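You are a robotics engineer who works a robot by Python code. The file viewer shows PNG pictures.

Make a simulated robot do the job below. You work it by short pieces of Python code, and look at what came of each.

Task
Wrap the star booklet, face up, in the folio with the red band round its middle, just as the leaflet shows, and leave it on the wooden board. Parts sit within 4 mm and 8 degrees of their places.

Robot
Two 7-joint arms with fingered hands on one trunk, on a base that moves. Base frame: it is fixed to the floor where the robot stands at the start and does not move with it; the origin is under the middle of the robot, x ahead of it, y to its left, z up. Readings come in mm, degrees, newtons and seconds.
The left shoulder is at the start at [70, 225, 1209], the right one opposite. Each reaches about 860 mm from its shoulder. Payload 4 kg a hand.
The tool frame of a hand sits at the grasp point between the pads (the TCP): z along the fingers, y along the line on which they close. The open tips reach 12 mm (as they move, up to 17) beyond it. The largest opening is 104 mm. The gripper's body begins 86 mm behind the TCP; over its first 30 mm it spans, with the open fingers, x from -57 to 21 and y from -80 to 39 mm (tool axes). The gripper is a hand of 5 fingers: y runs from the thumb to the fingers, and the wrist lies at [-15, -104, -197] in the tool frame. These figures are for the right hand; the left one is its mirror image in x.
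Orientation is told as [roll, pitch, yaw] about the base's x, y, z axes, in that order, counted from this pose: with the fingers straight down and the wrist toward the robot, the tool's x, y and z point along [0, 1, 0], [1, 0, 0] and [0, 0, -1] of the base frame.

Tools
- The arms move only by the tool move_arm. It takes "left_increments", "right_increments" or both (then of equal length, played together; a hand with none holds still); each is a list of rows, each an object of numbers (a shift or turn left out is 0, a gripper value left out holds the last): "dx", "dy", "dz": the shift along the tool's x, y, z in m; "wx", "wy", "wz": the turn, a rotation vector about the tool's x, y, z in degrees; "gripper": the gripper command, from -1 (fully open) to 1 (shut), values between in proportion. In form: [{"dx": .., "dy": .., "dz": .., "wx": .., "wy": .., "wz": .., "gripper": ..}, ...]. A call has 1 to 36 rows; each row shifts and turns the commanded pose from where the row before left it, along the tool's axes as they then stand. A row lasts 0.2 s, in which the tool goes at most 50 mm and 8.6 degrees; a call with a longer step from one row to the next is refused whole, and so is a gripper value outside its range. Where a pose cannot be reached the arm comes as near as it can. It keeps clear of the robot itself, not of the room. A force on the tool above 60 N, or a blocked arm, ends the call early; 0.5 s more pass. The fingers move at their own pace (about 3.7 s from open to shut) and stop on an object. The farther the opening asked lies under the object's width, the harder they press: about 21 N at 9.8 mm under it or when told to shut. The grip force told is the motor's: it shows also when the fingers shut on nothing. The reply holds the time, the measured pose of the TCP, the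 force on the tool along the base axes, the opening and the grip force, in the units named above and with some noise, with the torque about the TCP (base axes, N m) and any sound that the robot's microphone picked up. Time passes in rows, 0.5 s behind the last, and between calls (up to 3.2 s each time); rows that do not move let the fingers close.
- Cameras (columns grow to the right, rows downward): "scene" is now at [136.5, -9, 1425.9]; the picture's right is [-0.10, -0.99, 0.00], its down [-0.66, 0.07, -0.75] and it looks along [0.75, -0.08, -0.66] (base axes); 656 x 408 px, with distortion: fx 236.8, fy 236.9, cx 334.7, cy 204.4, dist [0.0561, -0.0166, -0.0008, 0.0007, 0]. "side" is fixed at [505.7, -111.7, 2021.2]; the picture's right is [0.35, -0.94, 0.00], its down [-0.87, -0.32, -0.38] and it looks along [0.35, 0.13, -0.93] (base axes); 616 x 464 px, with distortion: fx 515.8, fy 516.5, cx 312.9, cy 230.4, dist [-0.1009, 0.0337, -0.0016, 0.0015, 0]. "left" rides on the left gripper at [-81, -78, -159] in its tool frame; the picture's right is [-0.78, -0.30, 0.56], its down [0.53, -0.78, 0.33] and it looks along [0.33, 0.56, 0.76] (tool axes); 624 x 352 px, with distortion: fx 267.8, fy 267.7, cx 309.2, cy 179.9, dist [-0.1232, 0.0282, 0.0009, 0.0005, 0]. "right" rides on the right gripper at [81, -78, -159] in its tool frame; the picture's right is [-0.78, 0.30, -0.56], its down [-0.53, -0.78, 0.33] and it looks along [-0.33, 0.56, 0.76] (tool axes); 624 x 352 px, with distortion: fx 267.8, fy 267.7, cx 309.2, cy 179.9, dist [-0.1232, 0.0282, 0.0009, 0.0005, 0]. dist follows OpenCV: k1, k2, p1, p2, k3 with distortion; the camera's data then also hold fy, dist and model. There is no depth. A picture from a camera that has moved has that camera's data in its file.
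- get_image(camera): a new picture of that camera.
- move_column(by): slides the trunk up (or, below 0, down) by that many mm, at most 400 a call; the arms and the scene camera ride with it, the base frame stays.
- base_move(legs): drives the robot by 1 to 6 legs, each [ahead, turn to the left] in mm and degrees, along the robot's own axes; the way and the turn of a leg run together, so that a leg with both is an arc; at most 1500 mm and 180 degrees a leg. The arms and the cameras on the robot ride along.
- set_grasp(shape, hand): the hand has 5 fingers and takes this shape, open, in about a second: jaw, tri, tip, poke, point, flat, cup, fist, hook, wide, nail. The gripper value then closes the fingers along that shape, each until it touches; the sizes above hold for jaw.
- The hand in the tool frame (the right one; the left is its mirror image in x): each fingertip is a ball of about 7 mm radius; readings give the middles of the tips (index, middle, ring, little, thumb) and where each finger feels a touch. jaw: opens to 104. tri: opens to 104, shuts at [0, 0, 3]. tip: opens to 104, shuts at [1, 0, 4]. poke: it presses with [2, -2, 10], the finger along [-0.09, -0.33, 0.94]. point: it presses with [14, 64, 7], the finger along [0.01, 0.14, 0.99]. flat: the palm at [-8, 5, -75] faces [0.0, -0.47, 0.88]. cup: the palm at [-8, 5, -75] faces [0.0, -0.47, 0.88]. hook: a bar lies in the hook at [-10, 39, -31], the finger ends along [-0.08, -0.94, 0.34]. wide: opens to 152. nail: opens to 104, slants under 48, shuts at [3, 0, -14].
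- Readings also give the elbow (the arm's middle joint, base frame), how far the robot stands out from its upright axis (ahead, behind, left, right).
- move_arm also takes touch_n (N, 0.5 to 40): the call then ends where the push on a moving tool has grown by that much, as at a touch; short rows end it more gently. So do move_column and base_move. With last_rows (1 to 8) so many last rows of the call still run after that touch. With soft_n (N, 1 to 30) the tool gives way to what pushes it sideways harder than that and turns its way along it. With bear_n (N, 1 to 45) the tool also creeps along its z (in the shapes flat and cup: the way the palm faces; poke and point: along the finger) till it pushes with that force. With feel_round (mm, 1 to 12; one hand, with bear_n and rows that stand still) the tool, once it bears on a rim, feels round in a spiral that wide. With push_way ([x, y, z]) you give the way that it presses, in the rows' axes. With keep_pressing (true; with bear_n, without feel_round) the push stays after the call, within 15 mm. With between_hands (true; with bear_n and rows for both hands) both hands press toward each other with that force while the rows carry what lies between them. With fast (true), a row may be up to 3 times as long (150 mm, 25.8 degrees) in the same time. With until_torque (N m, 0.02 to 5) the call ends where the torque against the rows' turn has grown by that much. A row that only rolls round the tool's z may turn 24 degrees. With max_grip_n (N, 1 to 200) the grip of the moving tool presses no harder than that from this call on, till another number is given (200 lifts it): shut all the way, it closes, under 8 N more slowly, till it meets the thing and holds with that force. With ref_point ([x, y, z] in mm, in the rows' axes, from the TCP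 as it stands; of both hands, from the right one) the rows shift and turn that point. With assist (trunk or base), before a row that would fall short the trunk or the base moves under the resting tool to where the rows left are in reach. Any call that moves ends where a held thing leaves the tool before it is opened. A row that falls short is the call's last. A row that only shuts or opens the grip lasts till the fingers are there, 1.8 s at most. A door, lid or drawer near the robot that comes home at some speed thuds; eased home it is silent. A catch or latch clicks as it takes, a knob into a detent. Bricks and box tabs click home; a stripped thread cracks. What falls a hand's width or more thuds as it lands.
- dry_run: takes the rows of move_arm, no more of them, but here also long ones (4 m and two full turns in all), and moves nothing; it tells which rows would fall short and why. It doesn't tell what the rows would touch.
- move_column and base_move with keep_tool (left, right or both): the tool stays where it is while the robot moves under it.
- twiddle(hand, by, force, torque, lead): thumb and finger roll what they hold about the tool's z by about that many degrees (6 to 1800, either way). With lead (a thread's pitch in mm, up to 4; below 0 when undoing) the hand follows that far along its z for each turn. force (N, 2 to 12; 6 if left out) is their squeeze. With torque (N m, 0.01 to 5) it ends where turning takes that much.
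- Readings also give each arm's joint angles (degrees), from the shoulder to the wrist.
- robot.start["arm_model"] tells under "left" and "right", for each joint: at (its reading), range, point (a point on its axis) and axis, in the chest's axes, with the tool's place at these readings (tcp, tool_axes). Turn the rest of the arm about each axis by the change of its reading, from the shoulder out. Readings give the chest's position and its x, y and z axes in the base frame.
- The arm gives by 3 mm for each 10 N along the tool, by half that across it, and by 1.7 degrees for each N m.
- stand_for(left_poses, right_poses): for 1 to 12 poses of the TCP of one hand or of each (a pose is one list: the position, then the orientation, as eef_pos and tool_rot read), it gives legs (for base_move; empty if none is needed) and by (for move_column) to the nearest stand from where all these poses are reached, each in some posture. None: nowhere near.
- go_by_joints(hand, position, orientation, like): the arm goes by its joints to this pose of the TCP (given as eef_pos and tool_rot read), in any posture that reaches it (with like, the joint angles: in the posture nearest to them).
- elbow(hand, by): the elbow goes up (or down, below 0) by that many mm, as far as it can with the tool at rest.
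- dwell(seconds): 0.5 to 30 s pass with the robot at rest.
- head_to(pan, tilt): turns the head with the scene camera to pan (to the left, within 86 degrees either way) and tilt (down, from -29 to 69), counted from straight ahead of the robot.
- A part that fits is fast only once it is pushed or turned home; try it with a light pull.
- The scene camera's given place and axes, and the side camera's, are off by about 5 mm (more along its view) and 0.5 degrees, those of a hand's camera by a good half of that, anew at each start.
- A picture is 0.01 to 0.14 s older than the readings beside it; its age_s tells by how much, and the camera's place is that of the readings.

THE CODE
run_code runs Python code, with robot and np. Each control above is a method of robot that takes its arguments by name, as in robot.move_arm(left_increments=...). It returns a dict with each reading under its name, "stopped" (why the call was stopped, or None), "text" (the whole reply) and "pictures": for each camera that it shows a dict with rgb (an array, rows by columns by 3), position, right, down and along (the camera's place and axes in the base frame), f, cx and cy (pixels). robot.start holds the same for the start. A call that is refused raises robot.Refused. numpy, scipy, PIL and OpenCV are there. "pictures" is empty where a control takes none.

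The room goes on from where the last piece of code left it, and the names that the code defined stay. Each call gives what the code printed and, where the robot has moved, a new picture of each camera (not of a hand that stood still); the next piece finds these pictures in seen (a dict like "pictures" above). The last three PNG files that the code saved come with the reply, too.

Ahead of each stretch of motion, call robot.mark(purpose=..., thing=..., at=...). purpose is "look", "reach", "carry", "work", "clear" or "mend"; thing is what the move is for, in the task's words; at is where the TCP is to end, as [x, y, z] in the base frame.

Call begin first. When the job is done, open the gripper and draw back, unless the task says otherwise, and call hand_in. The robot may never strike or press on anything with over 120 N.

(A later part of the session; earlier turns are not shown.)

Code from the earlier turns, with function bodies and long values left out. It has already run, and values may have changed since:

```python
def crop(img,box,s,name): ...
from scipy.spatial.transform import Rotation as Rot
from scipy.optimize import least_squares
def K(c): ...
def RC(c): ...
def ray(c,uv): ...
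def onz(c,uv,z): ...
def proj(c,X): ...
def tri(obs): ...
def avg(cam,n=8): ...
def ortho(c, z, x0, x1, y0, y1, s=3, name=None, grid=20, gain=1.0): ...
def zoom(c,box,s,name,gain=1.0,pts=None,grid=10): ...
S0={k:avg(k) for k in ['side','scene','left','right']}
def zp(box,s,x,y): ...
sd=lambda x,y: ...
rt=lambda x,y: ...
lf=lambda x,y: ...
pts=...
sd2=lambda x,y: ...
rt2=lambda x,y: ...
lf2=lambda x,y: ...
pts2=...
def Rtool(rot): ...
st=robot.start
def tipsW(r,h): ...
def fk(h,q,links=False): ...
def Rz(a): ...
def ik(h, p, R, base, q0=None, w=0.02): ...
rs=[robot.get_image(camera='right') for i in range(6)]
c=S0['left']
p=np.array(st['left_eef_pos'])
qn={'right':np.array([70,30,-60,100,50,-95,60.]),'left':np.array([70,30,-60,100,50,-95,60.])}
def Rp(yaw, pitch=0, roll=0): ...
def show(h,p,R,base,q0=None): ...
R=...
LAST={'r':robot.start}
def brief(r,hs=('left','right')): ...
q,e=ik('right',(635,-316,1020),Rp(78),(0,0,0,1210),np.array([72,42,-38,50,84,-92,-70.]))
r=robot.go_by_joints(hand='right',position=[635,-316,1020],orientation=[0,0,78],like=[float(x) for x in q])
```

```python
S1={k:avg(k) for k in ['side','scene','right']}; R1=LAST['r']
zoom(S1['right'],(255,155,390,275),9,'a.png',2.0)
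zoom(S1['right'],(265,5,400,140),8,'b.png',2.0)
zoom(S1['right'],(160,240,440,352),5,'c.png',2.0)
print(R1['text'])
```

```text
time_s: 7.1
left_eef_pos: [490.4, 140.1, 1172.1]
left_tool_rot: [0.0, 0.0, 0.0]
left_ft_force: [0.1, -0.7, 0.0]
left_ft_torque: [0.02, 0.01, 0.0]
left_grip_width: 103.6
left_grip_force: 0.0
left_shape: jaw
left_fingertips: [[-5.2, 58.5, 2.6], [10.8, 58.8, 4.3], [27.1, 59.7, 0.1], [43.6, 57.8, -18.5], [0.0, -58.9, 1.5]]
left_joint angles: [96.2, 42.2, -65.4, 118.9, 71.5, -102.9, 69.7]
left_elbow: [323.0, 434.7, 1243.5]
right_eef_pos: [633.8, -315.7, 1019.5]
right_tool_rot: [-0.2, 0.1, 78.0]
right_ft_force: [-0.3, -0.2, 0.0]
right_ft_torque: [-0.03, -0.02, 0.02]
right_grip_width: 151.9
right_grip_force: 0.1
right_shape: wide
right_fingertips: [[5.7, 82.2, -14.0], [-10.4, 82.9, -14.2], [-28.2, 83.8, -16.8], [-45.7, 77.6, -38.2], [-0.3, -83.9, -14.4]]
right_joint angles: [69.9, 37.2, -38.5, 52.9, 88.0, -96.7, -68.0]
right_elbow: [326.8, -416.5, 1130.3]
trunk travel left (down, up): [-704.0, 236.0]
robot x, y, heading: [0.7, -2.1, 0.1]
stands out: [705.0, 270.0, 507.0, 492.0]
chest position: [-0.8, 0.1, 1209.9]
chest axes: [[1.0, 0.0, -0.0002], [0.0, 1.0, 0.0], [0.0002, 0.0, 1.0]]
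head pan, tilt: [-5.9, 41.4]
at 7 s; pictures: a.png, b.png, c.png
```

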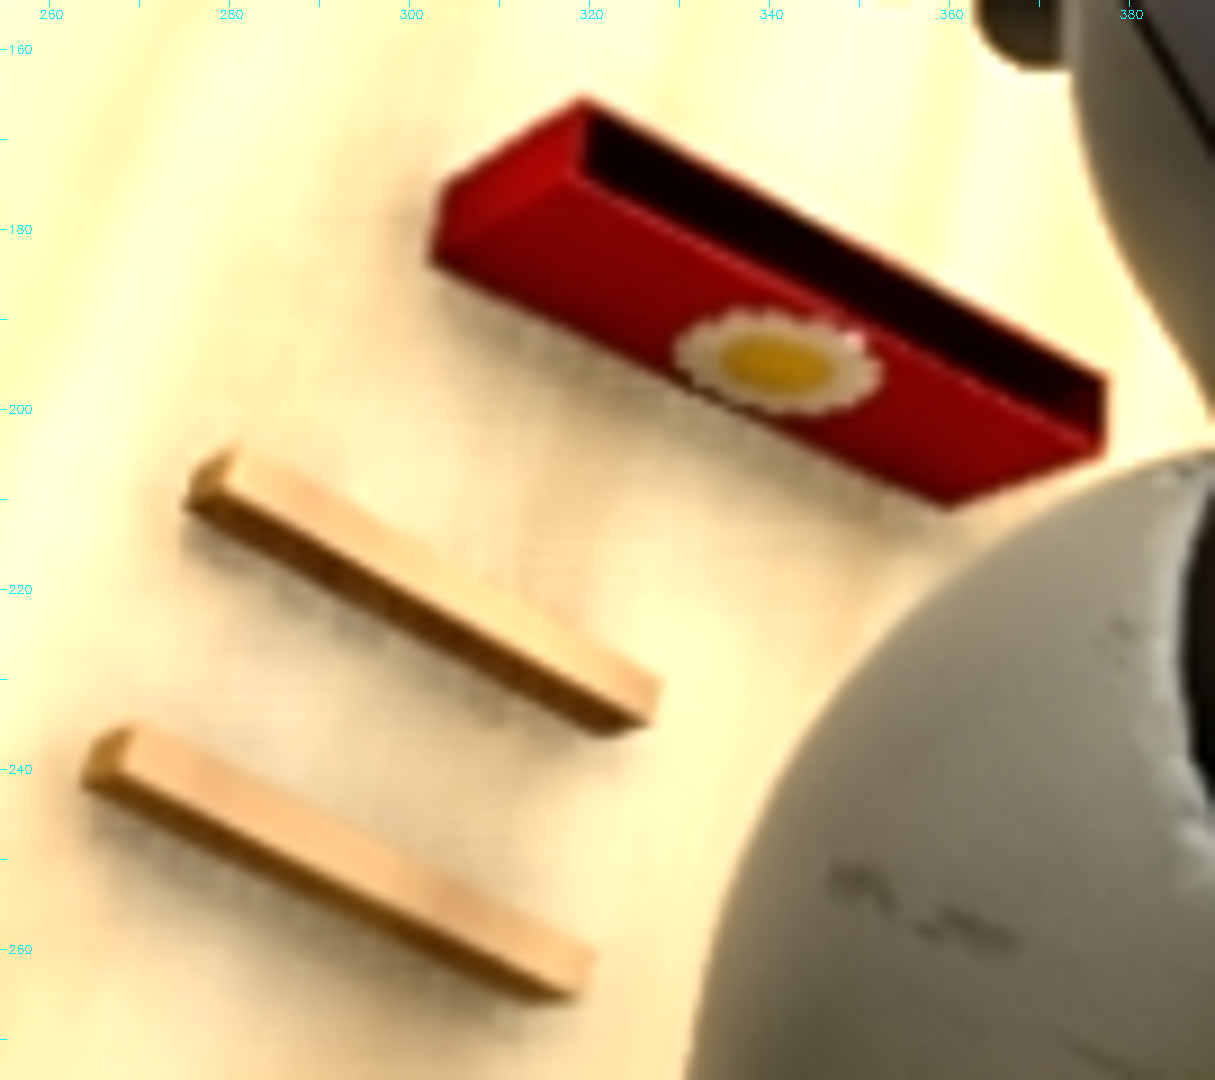

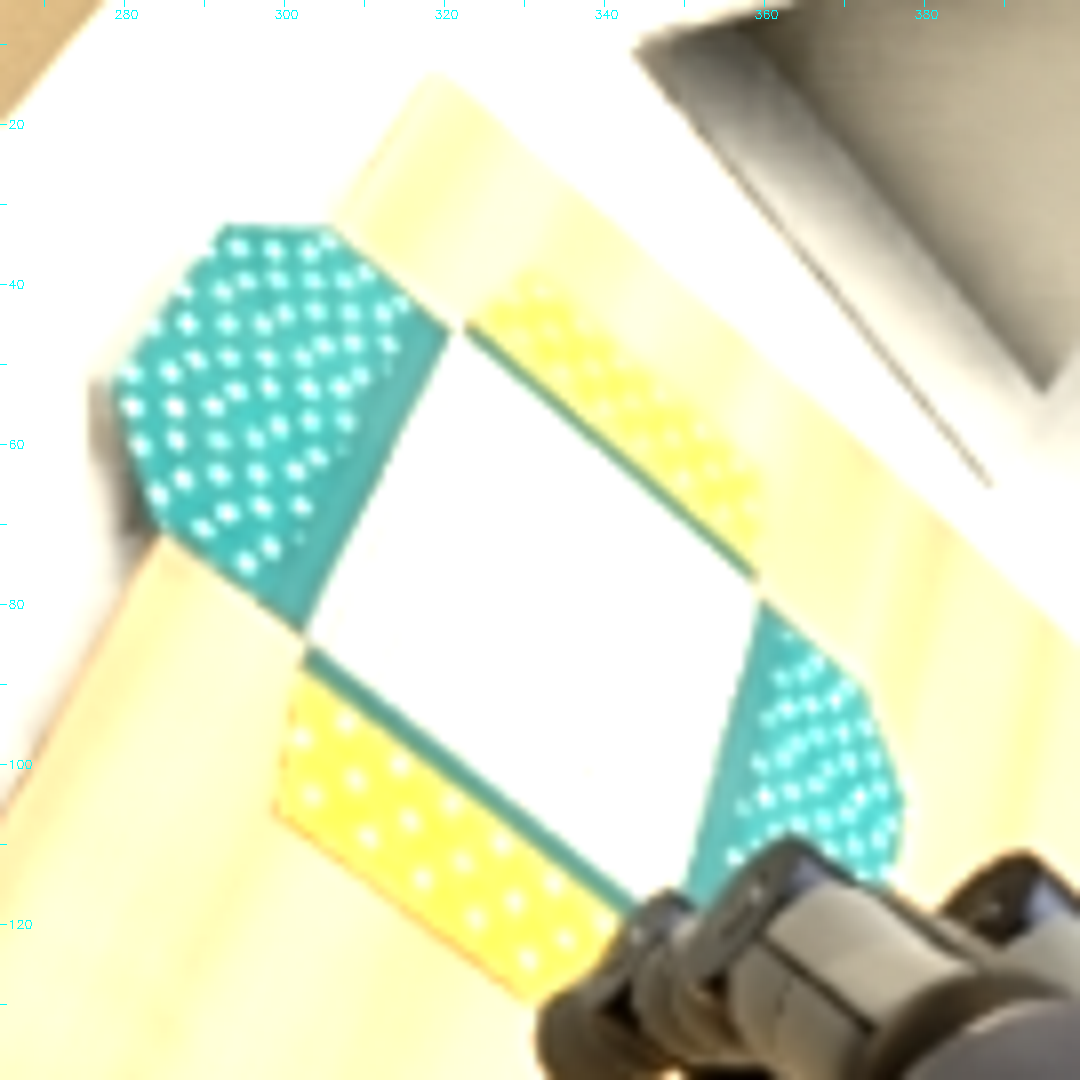

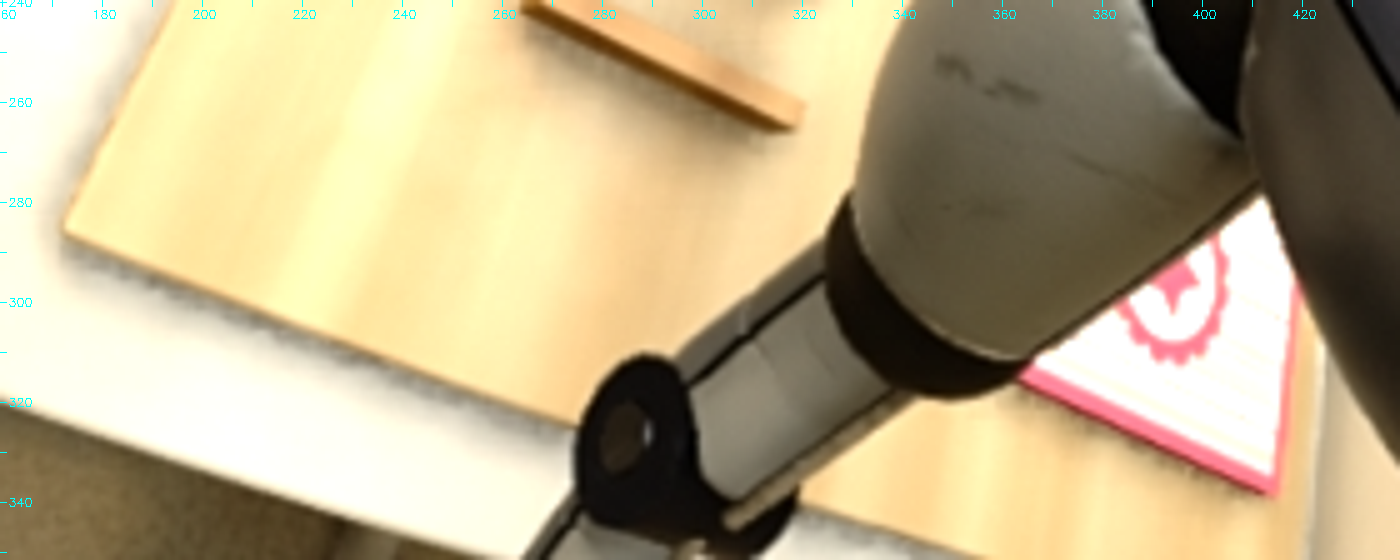

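```python
r=robot.base_move(legs=[[238,0]]); brief(r); print(r['robot x, y, heading'],r['chest position'],r['chest axes'])
S2={k:avg(k) for k in ['side','scene','right','left']}; R2=r
```

```text
t 9.3 stopped None {}
  left [727.3, 141.4, 1171.7] [0.0, 0.1, 0.1] F [-0.1, -0.1, 0.0] T [-0.02, 0.01, -0.01] w 103.6 gf 0.0 jaw
    q [96.2, 42.2, -65.4, 118.9, 71.5, -102.9, 69.7] elb [561.4, 433.8, 1245.3] tips [[-5.2, 58.5, 2.6], [10.8, 58.8, 4.3], [27.1, 59.7, 0.1], [43.6, 57.8, -18.5], [0.0, -58.9, 1.5]]
  right [874.5, -315.2, 1018.6] [0.2, 0.2, 78.0] F [-0.2, 0.0, -0.3] T [0.01, 0.02, -0.03] w 151.9 gf 0.0 wide
    q [69.9, 37.2, -38.6, 52.9, 87.9, -96.7, -68.0] elb [567.3, -413.9, 1131.9] tips [[5.7, 82.2, -14.0], [-10.4, 82.9, -14.2], [-28.2, 83.8, -16.8], [-45.7, 77.6, -38.2], [-0.3, -83.9, -14.4]]
[235.1, -1.6, -0.0] [239.0, 0.0, 1209.3] [[1.0, 0.0012, -0.0016], [-0.0012, 1.0, 0.0001], [0.0016, -0.0001, 1.0]]
at 9 s; pictures: scene, right, left, side
```

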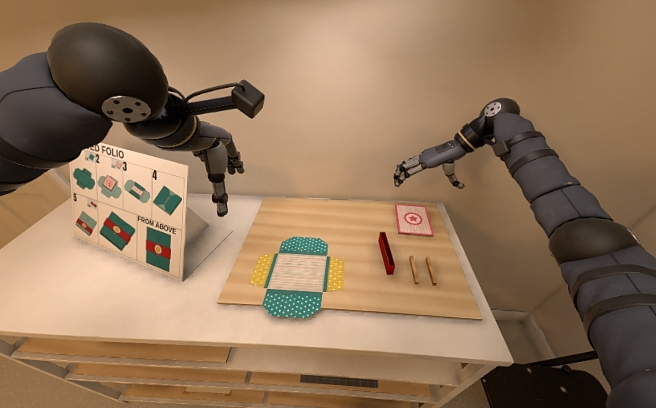

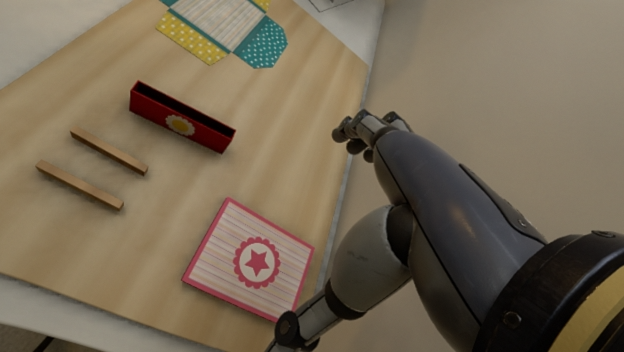

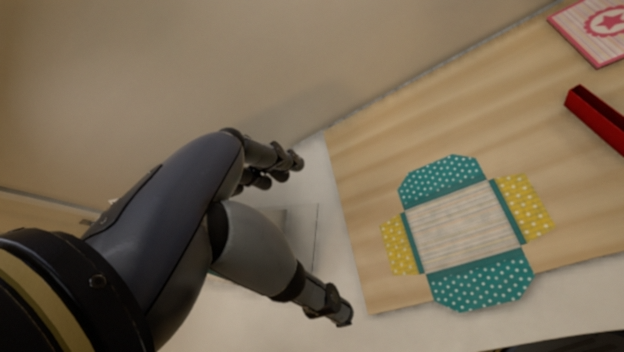

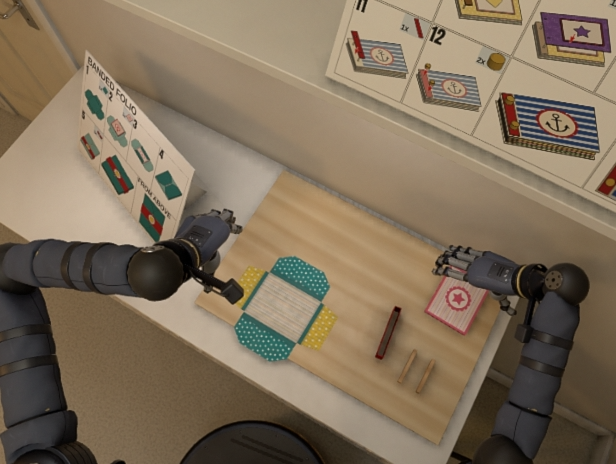

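```python
zoom(S2['right'],(170,185,330,335),7,'a.png',2.0)
zoom(S2['right'],(25,0,305,220),5,'b.png',1.8)
zoom(S2['left'],(355,140,565,325),6,'c.png',1.6)
```

```text
at 9 s; pictures: a.png, b.png, c.png
```

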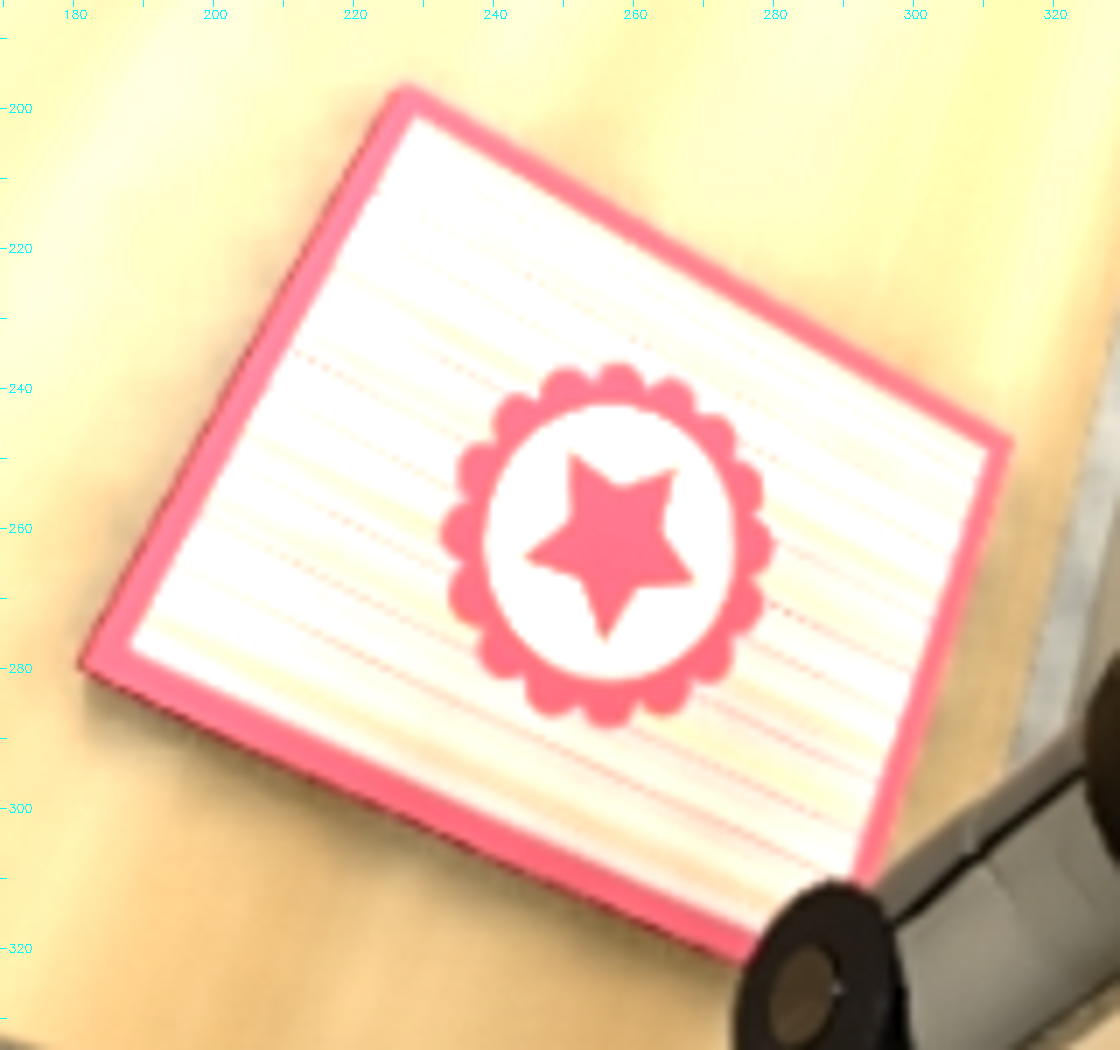

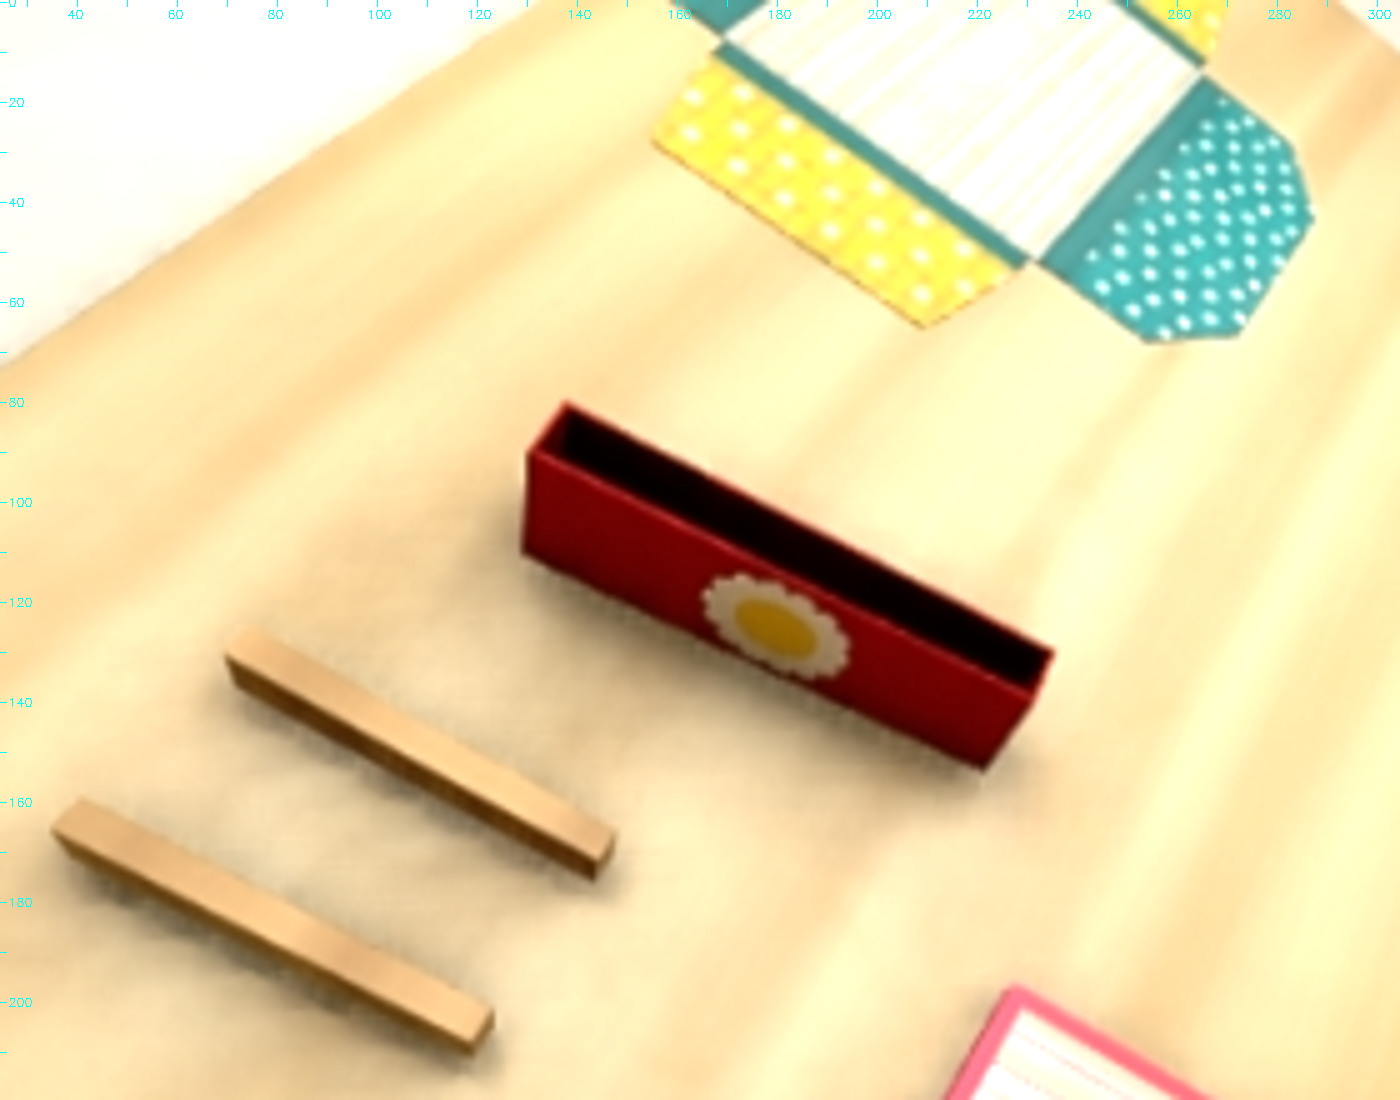

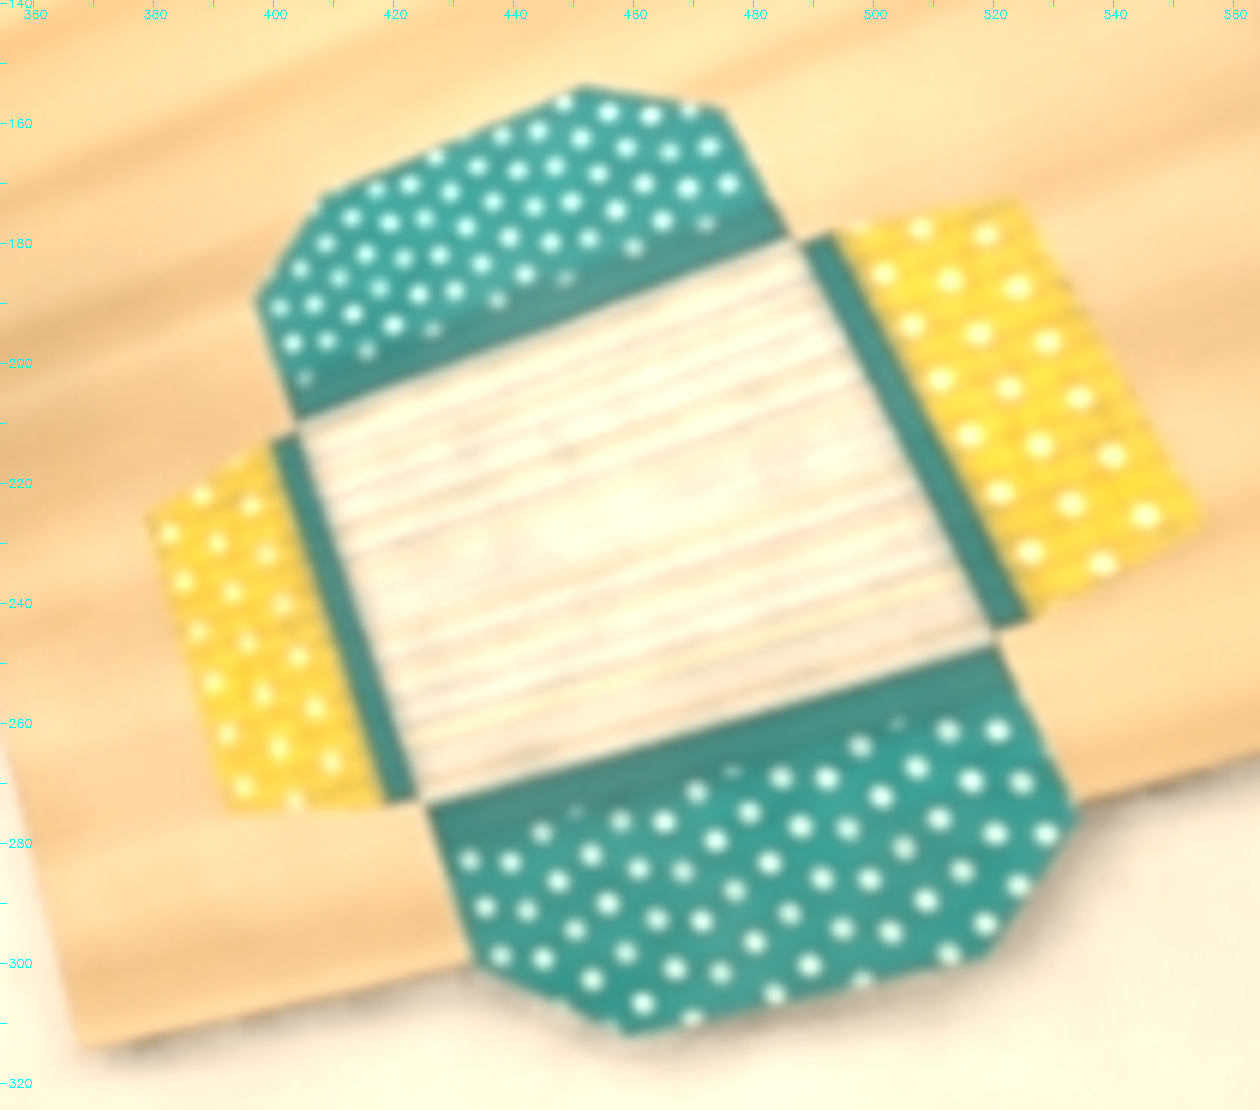

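```python
zoom(S2['scene'],(210,190,490,330),5,'a.png',1.1)
zoom(S2['scene'],(65,140,195,285),7,'b.png',1.0)
zoom(S2['left'],(530,0,624,165),7,'c.png',1.8)
```

```text
at 9 s; pictures: a.png, b.png, c.png
```

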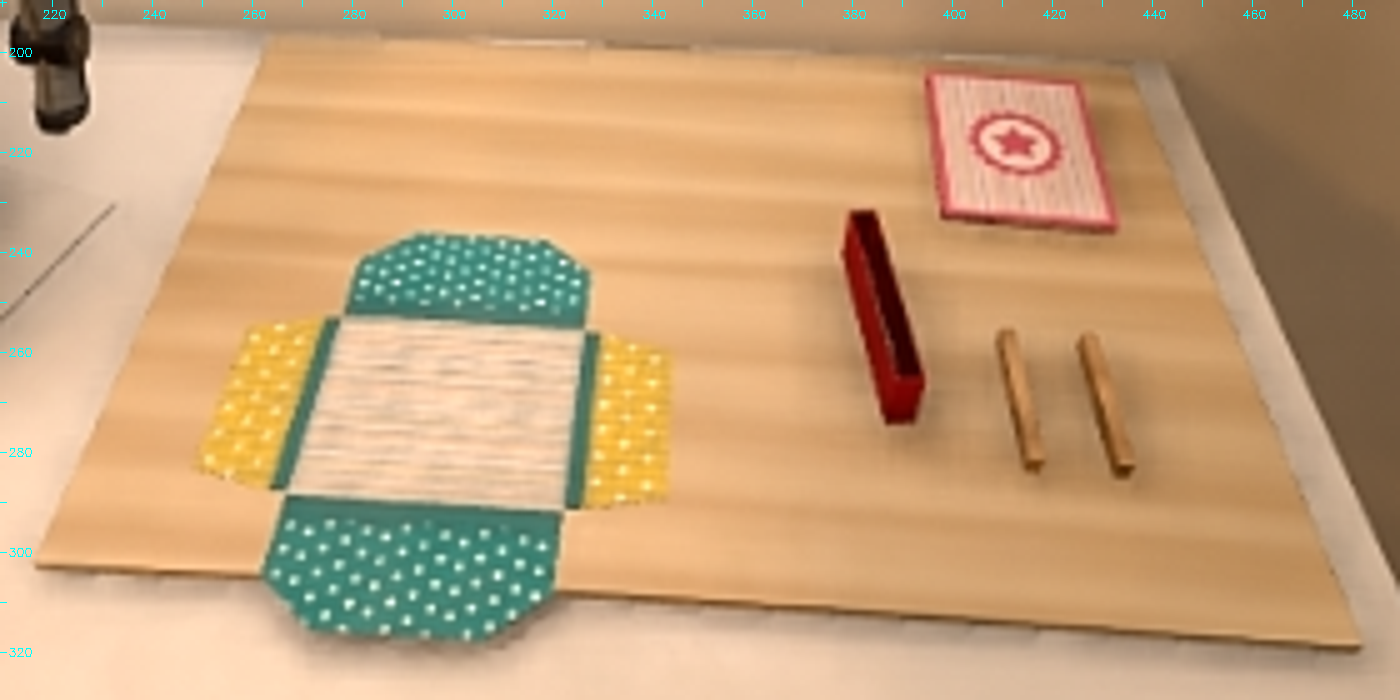

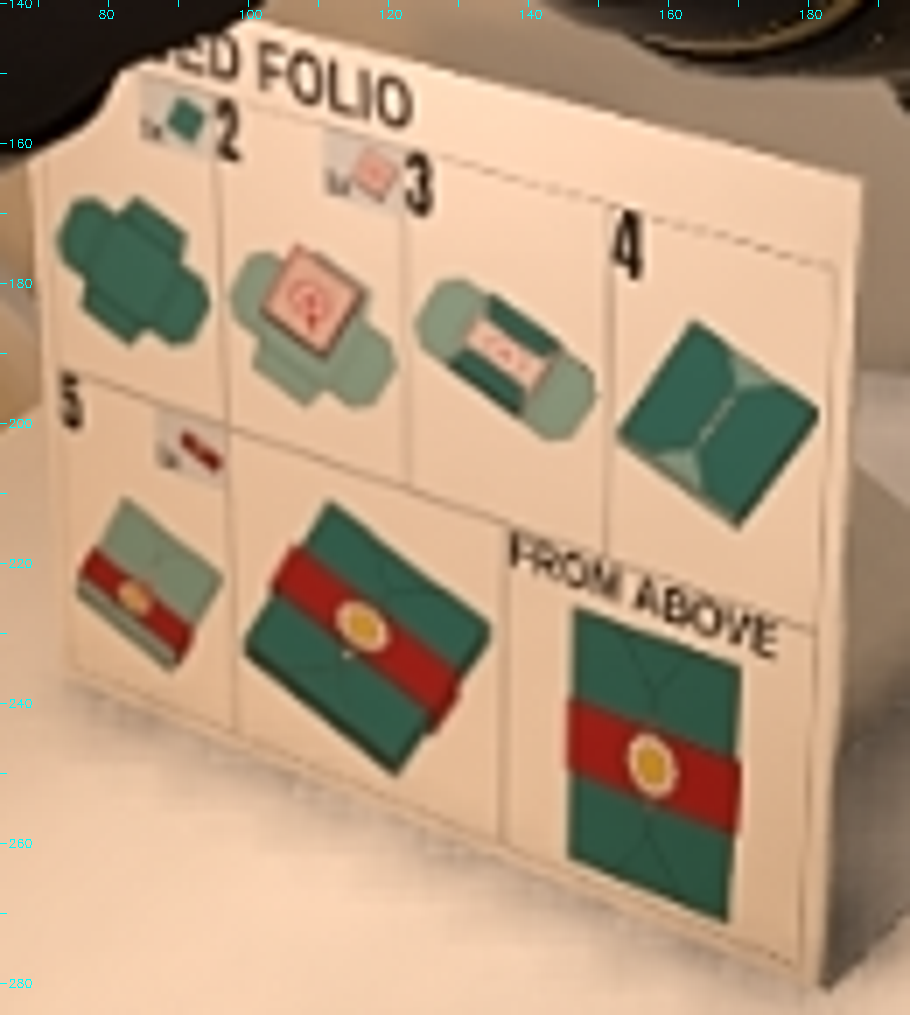

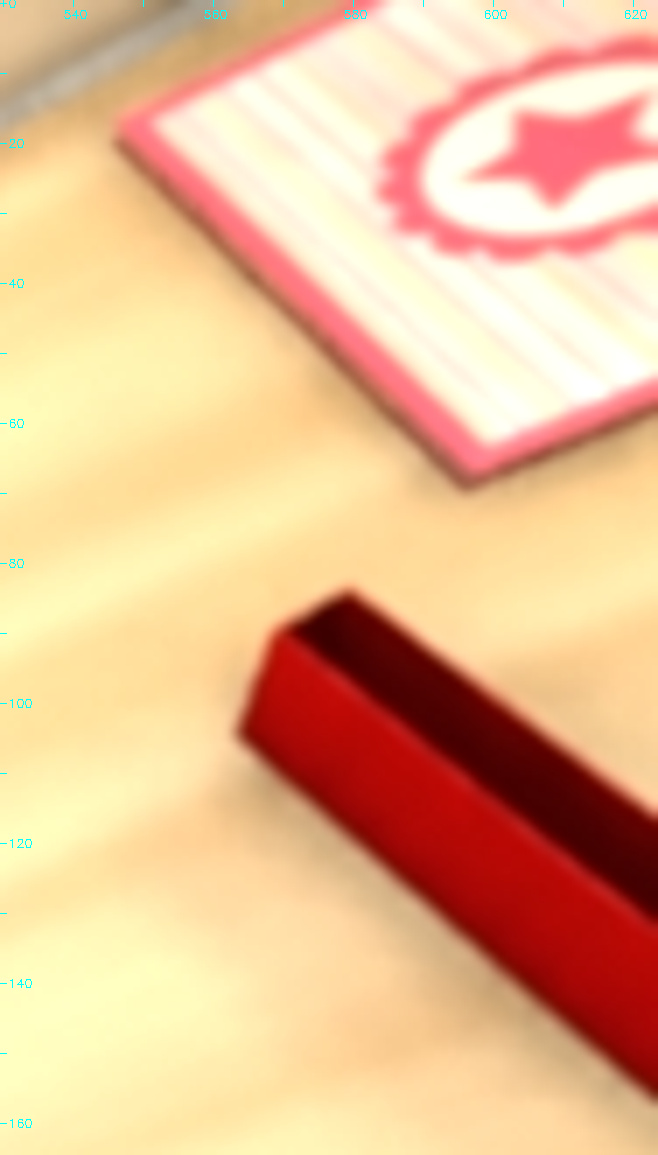

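```python
for S,r,h in [(S0,st,'right'),(S1,R1,'right'),(S2,R2,'right'),(S0,st,'left'),(S2,R2,'left')]:
    c=S[h]; R=Rtool(r[h+'_tool_rot']); p=np.array(r[h+'_eef_pos'])
    a,b=fk(h,r[h+'_joint angles']); CA=np.array(r['chest axes']).T; a=CA@a+r['chest position']; b=CA@b
    print(h,(R.T@(c['position']-p)).round(1),(RC(c)@R)[2].round(4),'| fk',(a-p).round(1),(b.T@(c['position']-a)).round(1),(RC(c)@b)[2].round(4))
for S in (S0,S1,S2):
    for k in S: S[k]['cam']=k
OB={}
def add(n,*o): OB.setdefault(n,[]).extend(o)
for k,v in pts.items(): add(k,*v)
for k in ['bandFLtop','bandFRtop','bandNLtop','bandNRtop','bandNLbot','bandNRbot','bkFL','bkFR','boardNR','boardFR','tableFR']: add(k,*pts2[k])
add('bkNR',sd2(632,480),rt2(698,494)); add('bkNL',sd2(388,335),rt2(484,281),lf2(321,36))
r1a=lambda x,y:(S1['right'],zp((255,155),9,x,y)); r1b=lambda x,y:(S1['right'],zp((265,5),8,x,y)); r1c=lambda x,y:(S1['right'],zp((160,240),5,x,y))
r2a=lambda x,y:(S2['right'],zp((170,185),7,x,y)); r2b=lambda x,y:(S2['right'],zp((25,0),5,x,y)); l2=lambda x,y:(S2['left'],zp((355,140),6,x,y)); l2b=lambda x,y:(S2['left'],zp((530,0),7,x,y))
s2=lambda x,y:(S2['scene'],zp((210,190),5,x,y)); s0=lambda x,y:(S0['scene'],zp((220,150),6,x,y))
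add('bandNLtop',r1a(584,93),r2b(566,399)); add('bandNRtop',r1a(573,178),r2b(527,452)); add('bandFLtop',r1a(1109,374),r2b(1056,652),l2b(275,628)); add('bandFRtop',r1a(1107,455),r2b(1034,700),l2b(351,586))
add('bandNLbot',r1a(441,186),s2(884,424)); add('bandNRbot',r1a(427,263),r2b(521,554),s2(916,424)); add('bandFRbot',r1a(947,513),r2b(985,772)); 
add('NL',r1b(456,328),l2(423,803),s2(287,492),s0(331,429)); add('NR',r1b(304,638),r2b(724,37),l2(996,638),s2(563,511),s0(585,443)); add('FL',r1b(761,590),r2b(1206,72),l2(297,426),s2(342,315),s0(379,300)); add('FR',r2b(1034,260),l2(796,238),s2(586,330),s0(609,311))
add('yR2',r1b(270,812),r2b(650,142),l2(1208,527),s2(668,497)); add('yR1',r2b(924,329),l2(1020,195),s2(672,351)); add('yL1',l2(142,514),s2(249,324)); add('yL2',l2(225,816),s2(196,472))
add('tF1',r2b(1315,218),l2(322,196),s2(420,231)); add('tF2',r2b(1240,336),l2(583,82),s2(549,239)); add('tN1',r1b(225,224),l2(630,1040)); add('tN2',r1b(112,380),l2(989,958))
add('tF3',r2b(1146,345),l2(724,107),s2(592,271),sd(922,372),rt(1064,463),lf(672,134)); add('tF0',l2(252,298),sd(511,145),rt(718,140),lf(218,378))
add('boardNR',r1c(61,231),s2(1361,647),s0(1296,532)); add('boardNL',r1b(433,70),l2(80,1052),s2(34,566),s0(104,481))
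add('bkNL',r2a(405,80),l2b(472,478),s2(941,216)); add('bkFL',r2a(1017,440),l2b(113,127),s2(924,71)); add('bkNR',r2a(81,662),s2(1119,227)); add('bkFR',r1c(1277,494),s2(1082,78))
add('s1NRtop',r1a(223,485),r2b(223,654)); add('s1FRtop',r1a(653,724),r2b(596,864)); add('s1FLtop',r1a(664,680),r2b(617,831)); add('s1NRbot',r1a(181,510),r2b(236,686)); add('s1FRbot',r1a(601,741),r2b(595,883))
add('s2NRtop',r1a(121,770),r2b(50,830)); add('s2FRtop',r1a(581,996),r2b(472,1046)); add('s2FLtop',r1a(595,953),r2b(495,1012)); add('s2NLtop',r1a(137,721),r2b(81,797)); add('s2NRbot',r1a(80,786),r2b(73,855))
CAMS=['side','scene','left','right']
def fixc(c,m,v=None):
    d=dict(c); R=RC(c); U,_,Vt=np.linalg.svd(R); R=U@Vt
    mm=m[:6]+(0 if v is None else v)
    d['position']=np.array(c['position'])+R.T@mm[:3]
    R2_=Rot.from_rotvec(np.radians(mm[3:6])).as_matrix()@R
    d['right'],d['down'],d['along']=R2_; d['f']=c['f']*(1+m[6]); d['fy']=c['fy']*(1+m[6]); return d
def BA(extra=None):
    names=list(OB); views=[]
    for n in names:
        for c,uv in OB[n]:
            if not any(c is v for v in views): views.append(c)
    X0=np.array([tri(OB[n])[0] for n in names])
    per=[[(i,uv) for i,n in enumerate(names) for c,uv in OB[n] if c is v] for v in views]
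    nv=len(views)
    def f(x):
        M=x[:28].reshape(4,7); V=x[28:28+6*nv].reshape(-1,6); X=x[28+6*nv:].reshape(-1,3); out=[]
        for j,v in enumerate(views):
            c=fixc(v,M[CAMS.index(v['cam'])],V[j]); out.append(((proj(c,X[[i for i,_ in per[j]]])-np.array([u for _,u in per[j]]))/.3).ravel())
        out.append((M/np.array([[4,4,7,.4,.4,.4,.003]]*2+[[2.5,2.5,4,.25,.25,.25,.003]]*2)).ravel())
        out.append((V/np.array([.5,.5,.5,.08,.08,.08])).ravel())
        if extra: out.append(extra(dict(zip(names,X)),M))
        return np.concatenate(out)
    s=least_squares(f,np.r_[np.zeros(28+6*nv),X0.ravel()],loss='soft_l1',f_scale=2,x_scale='jac')
    M=dict(zip(CAMS,s.x[:28].reshape(4,7))); X=dict(zip(names,s.x[28+6*nv:].reshape(-1,3)))
    print('rms',np.sqrt(np.mean(s.fun**2)))
    for k in M: print(k,M[k].round(3))
    for v,w in zip(views,s.x[28:28+6*nv].reshape(-1,6)): print(v['cam'],w.round(2))
    return M,X
def flat(X,M):
    z=np.array([X[k][2] for k in ['FL','FR','NL','NR']]).mean()-0.8
    return np.array([X[k][2]-z for k in ['boardNR','boardNL','bandNLbot','bandNRbot','bandFRbot','s1NRbot','s1FRbot','s2NRbot']])/.7
MM,XX=BA(flat)
for k in XX: print(k,XX[k].round(1))
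```

```text
right [  81.1  -79.9 -159.1] [-0.3318  0.5549  0.7629] | fk [-1.5  0.7  1.1] [  80.7  -78.5 -157.8] [-0.3337  0.555   0.7619]
right [  79.3  -78.4 -159.1] [-0.3312  0.5559  0.7624] | fk [-0.3  0.3  1.9] [  79.3  -78.4 -157.2] [-0.3331  0.555   0.7622]
right [  82.4  -79.1 -156.9] [-0.3362  0.557   0.7594] | fk [-1.1  0.2  0.6] [  80.9  -79.  -156.5] [-0.3347  0.557   0.7601]
left [ -80.5  -78.6 -159.2] [0.3337 0.5565 0.7609] | fk [-2.1 -0.1  1.3] [ -80.6  -76.5 -157.8] [0.3345 0.5566 0.7605]
left [ -80.2  -77.9 -159.6] [0.3336 0.5543 0.7625] | fk [ 0.3 -0.7 -0.1] [ -79.4  -78.4 -159.6] [0.3336 0.5549 0.7621]
rms 0.7107194125288844
side [ 1.681  0.92   0.052 -0.002  0.099 -0.16  -0.   ]
scene [-2.403e+00 -5.749e+00 -1.565e+00  2.750e-01 -1.130e-01 -1.550e-01
 -1.000e-03]
left [ 1.826  2.357  0.175 -0.039 -0.229  0.037 -0.   ]
right [ 1.688e+00 -1.144e+00  3.153e+00  1.500e-02 -4.600e-02 -1.160e-01
 -1.000e-03]
side [ 0.03  0.01  0.   -0.    0.   -0.01]
right [-0.03  0.04  0.13  0.02 -0.01  0.03]
left [ 0.11  0.29 -0.2   0.09 -0.   -0.05]
right [ 0.    0.22  0.1   0.04 -0.03 -0.08]
right [ 0.09 -0.31 -0.19 -0.06  0.03  0.03]
left [-0.04 -0.2   0.2  -0.1  -0.02  0.06]
scene [-0.06  0.02  0.01  0.03  0.   -0.01]
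scene [ 0.03 -0.09 -0.01 -0.02 -0.01  0.  ]
FL [810.2 112.2 872. ]
FR [785.3 -25.9 871.7]
NR [678.7  -6.2 871.7]
NL [703.1 131.4 871.8]
yL1 [810.2 164.6 871. ]
yL2 [722.8 180.9 869.6]
yR1 [765.7 -74.1 871.6]
yR2 [679.6 -58.3 870.6]
tF1 [867.9  71.4 872.3]
tF2 [854.8  -7.4 871.8]
tN1 [633.7 113.4 870.7]
tN2 [619.7  35.  872.1]
bandFLtop [ 825.  -184.5  910.2]
bandFRtop [ 824.2 -199.3  910.3]
bandNLtop [ 709.7 -179.3  911.8]
bandNRtop [ 709.4 -193.8  910.5]
bandNLbot [ 709.7 -179.2  870.8]
bandNRbot [ 708.7 -194.5  871.4]
bkFL [ 977.2 -280.8  876. ]
bkFR [ 953.8 -382.5  878.2]
boardNR [ 579.7 -362.4  870.1]
boardFR [ 972.9 -427.6  867.1]
tableFR [ 982.5 -459.3  863.3]
bkNR [ 823.2 -353.7  877.9]
bkNL [ 845.7 -252.5  875.7]
bandFRbot [ 824.4 -199.9  871.1]
tF3 [827.1 -32.7 870.5]
tF0 [850.3 104.3 873.5]
boardNL [681.8 248.  868.8]
s1NRtop [ 674.8 -248.7  884.2]
s1FRtop [ 753.3 -262.6  884.5]
s1FLtop [ 754.3 -254.7  885. ]
s1NRbot [ 675.2 -248.7  870.8]
s1FRbot [ 753.5 -262.1  871. ]
s2NRtop [ 667.8 -292.2  884.6]
s2FRtop [ 746.4 -305.5  883.2]
s2FLtop [ 747.7 -298.4  883.8]
s2NLtop [ 668.8 -284.9  884.4]
s2NRbot [ 668.  -291.9  871.1]
at 9 s; pictures: none, as the robot has not moved
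```

```python
from scipy.spatial.transform import Slerp
from scipy.interpolate import PchipInterpolator
CMD={}
def pose(h,r=None):
    r=r or LAST['r']; return np.array(r[h+'_eef_pos'],float),Rtool(r[h+'_tool_rot'])
def sync(*hs):
    for h in hs or ('left','right'): CMD[h]=pose(h)
def cam(name,n=6):
    c=avg(name,n); c['cam']=name; d=fixc(c,MM[name]); d['raw']=c; return d
def torows(h,poses,grips=None):
    p,R=CMD[h]; rows=[]
    for i,(p2,R2_) in enumerate(poses):
        d=R.T@(np.array(p2)-p)/1000; w=np.degrees(Rot.from_matrix(R.T@R2_).as_rotvec())
        row=dict(dx=float(d[0]),dy=float(d[1]),dz=float(d[2]),wx=float(w[0]),wy=float(w[1]),wz=float(w[2]))
        if grips is not None and grips[i] is not None: row['gripper']=float(grips[i])
        rows.append(row); p,R=np.array(p2,float),R2_
    return rows
def path(h,wps,v=30,w=6,n=None,ease=True,ref=(0,0,0),start=None):
    # smooth path through waypoints (p,R) of the tool point ref
    ref=np.array(ref,float); p0,R0=start or CMD[h]
    Ps=[p0+R0@ref]+[np.array(p,float) for p,_ in wps]; Rs=[R0]
    for _,R in wps: Rs.append(Rs[-1] if R is None else R)
    d=[max(np.linalg.norm(Ps[i+1]-Ps[i])/v,np.degrees(Rot.from_matrix(Rs[i].T@Rs[i+1]).magnitude())/w,1e-3) for i in range(len(wps))]
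    T=np.r_[0,np.cumsum(d)]
    if n is None: n=max(1,int(np.ceil(T[-1]*(1.25 if ease else 1))))
    t=np.arange(1,n+1)/n
    if ease and n>2:
        a=.2; t=np.where(t<a,t*t/(2*a),np.where(t>1-a,1-a-(1-t)**2/(2*a),t-a/2))/(1-a)
    t=np.clip(t*T[-1],0,T[-1]); P_=PchipInterpolator(T,np.array(Ps))(t); RR=Slerp(T,Rot.from_matrix(np.array(Rs)))(t).as_matrix()
    return [(P_[i]-RR[i]@ref,RR[i]) for i in range(n)]
def run(left=None,right=None,gl=None,gr=None,dry=False,quiet=False,**kw):
    D={h:list(p) for h,p in (('left',left),('right',right)) if p is not None}; n=max(len(p) for p in D.values()); G={'left':gl,'right':gr}; args={}
    for h in D:
        D[h]+= [D[h][-1] if D[h] else CMD[h]]*(n-len(D[h])); g=G[h]
        if g is not None and np.isscalar(g): g=[g]*n
        elif g is not None: g=list(g)+[None]*(n-len(g))
        args[h+'_increments']=torows(h,D[h],g)
    if dry:
        r=robot.dry_run(**args); print(r['text']); return r
    r=robot.move_arm(**args,**kw)
    if quiet: LAST['r']=r
    else: brief(r,list(D))
    for h in D:
        if r['stopped']: sync(h)
        else: CMD[h]=(np.array(D[h][-1][0],float),D[h][-1][1])
    return r
sync()
ZB=870.8
Rg=Rp(77.7,0.7,0)
robot.mark(purpose='reach',thing='star booklet',at=[899,-317,881])
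pp=path('right',[((896,-317,960),Rg),((899,-317.2,895),Rg)],v=22)
run(right=pp,dry=True)
r=run(right=pp,gr=1-2*116/152)
```

```text
every row is in reach
right fingertips at the last pose, as now bent (base frame): [[909.0, -236.0, 911.0], [926.0, -239.0, 910.0], [942.0, -241.0, 915.0], [959.0, -251.0, 936.0], [879.0, -399.0, 910.0]]
t 11.2 stopped None {"right joints allow a turn about the tool's z of": [190.0, -10.0]}
  right [897.7, -318.5, 896.3] [0.0, -0.9, 77.6] F [-0.1, -0.2, -0.8] T [0.01, 0.0, 0.0] w 115.6 gf 0.0 wide
    q [65.6, 29.2, -38.7, 32.5, 84.4, -86.9, -85.2] elb [580.2, -376.1, 1102.3] tips [[6.0, 64.9, 0.3], [-10.5, 64.3, 0.2], [-28.4, 65.9, -3.4], [-43.2, 64.5, -24.2], [-0.1, -65.2, -1.7]]
at 11 s; pictures: scene, right, side
```

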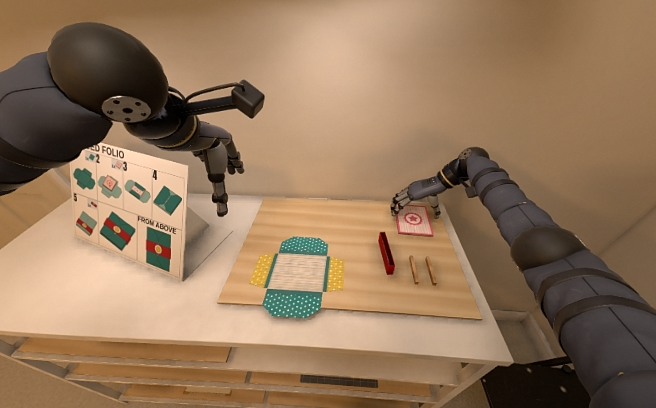

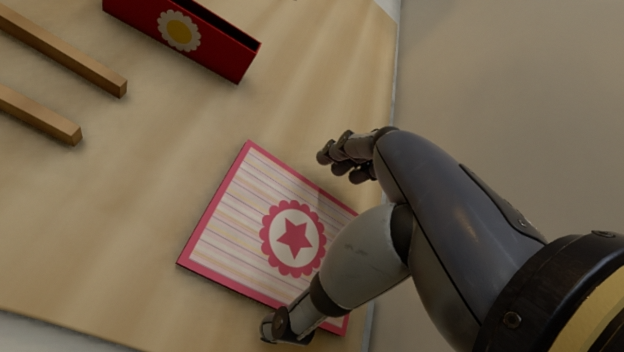

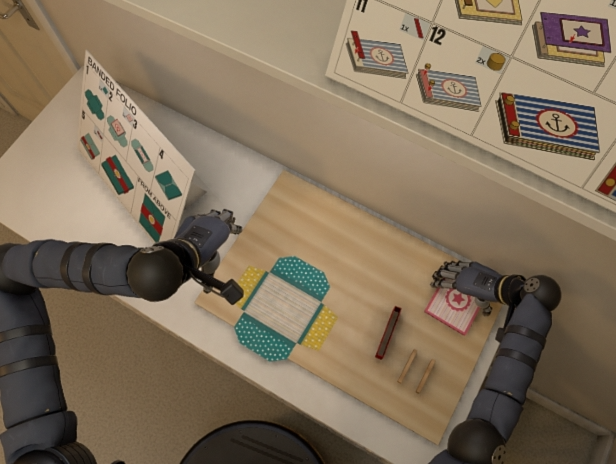

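```python
c3=cam('right'); R3=LAST['r']
bk=np.array([XX[k] for k in ['bkFL','bkFR','bkNR','bkNL']])
T=tipsW(R3,'right'); Td=T.copy(); Td[:,2]=877
zoom(c3,(165,125,385,352),5,'a.png',2.2,pts=np.r_[bk,T,Td])
p,R=pose('right'); print(R.T@(c3['raw']['position']-p)); print(T.round(1))
zoom(c3,(0,0,280,160),5,'b.png',2.2,pts=np.array([XX[k] for k in XX if k[0]=='s' or k.startswith('band')]))
```

```text
[  83.36104685  -77.09941725 -157.03039746]
[[ 905.8 -253.8  897. ]
 [ 921.8 -258.   897.1]
 [ 939.6 -260.3  900.7]
 [ 953.7 -265.2  921.5]
 [ 883.8 -382.2  897. ]]
at 11 s; pictures: a.png, b.png
```

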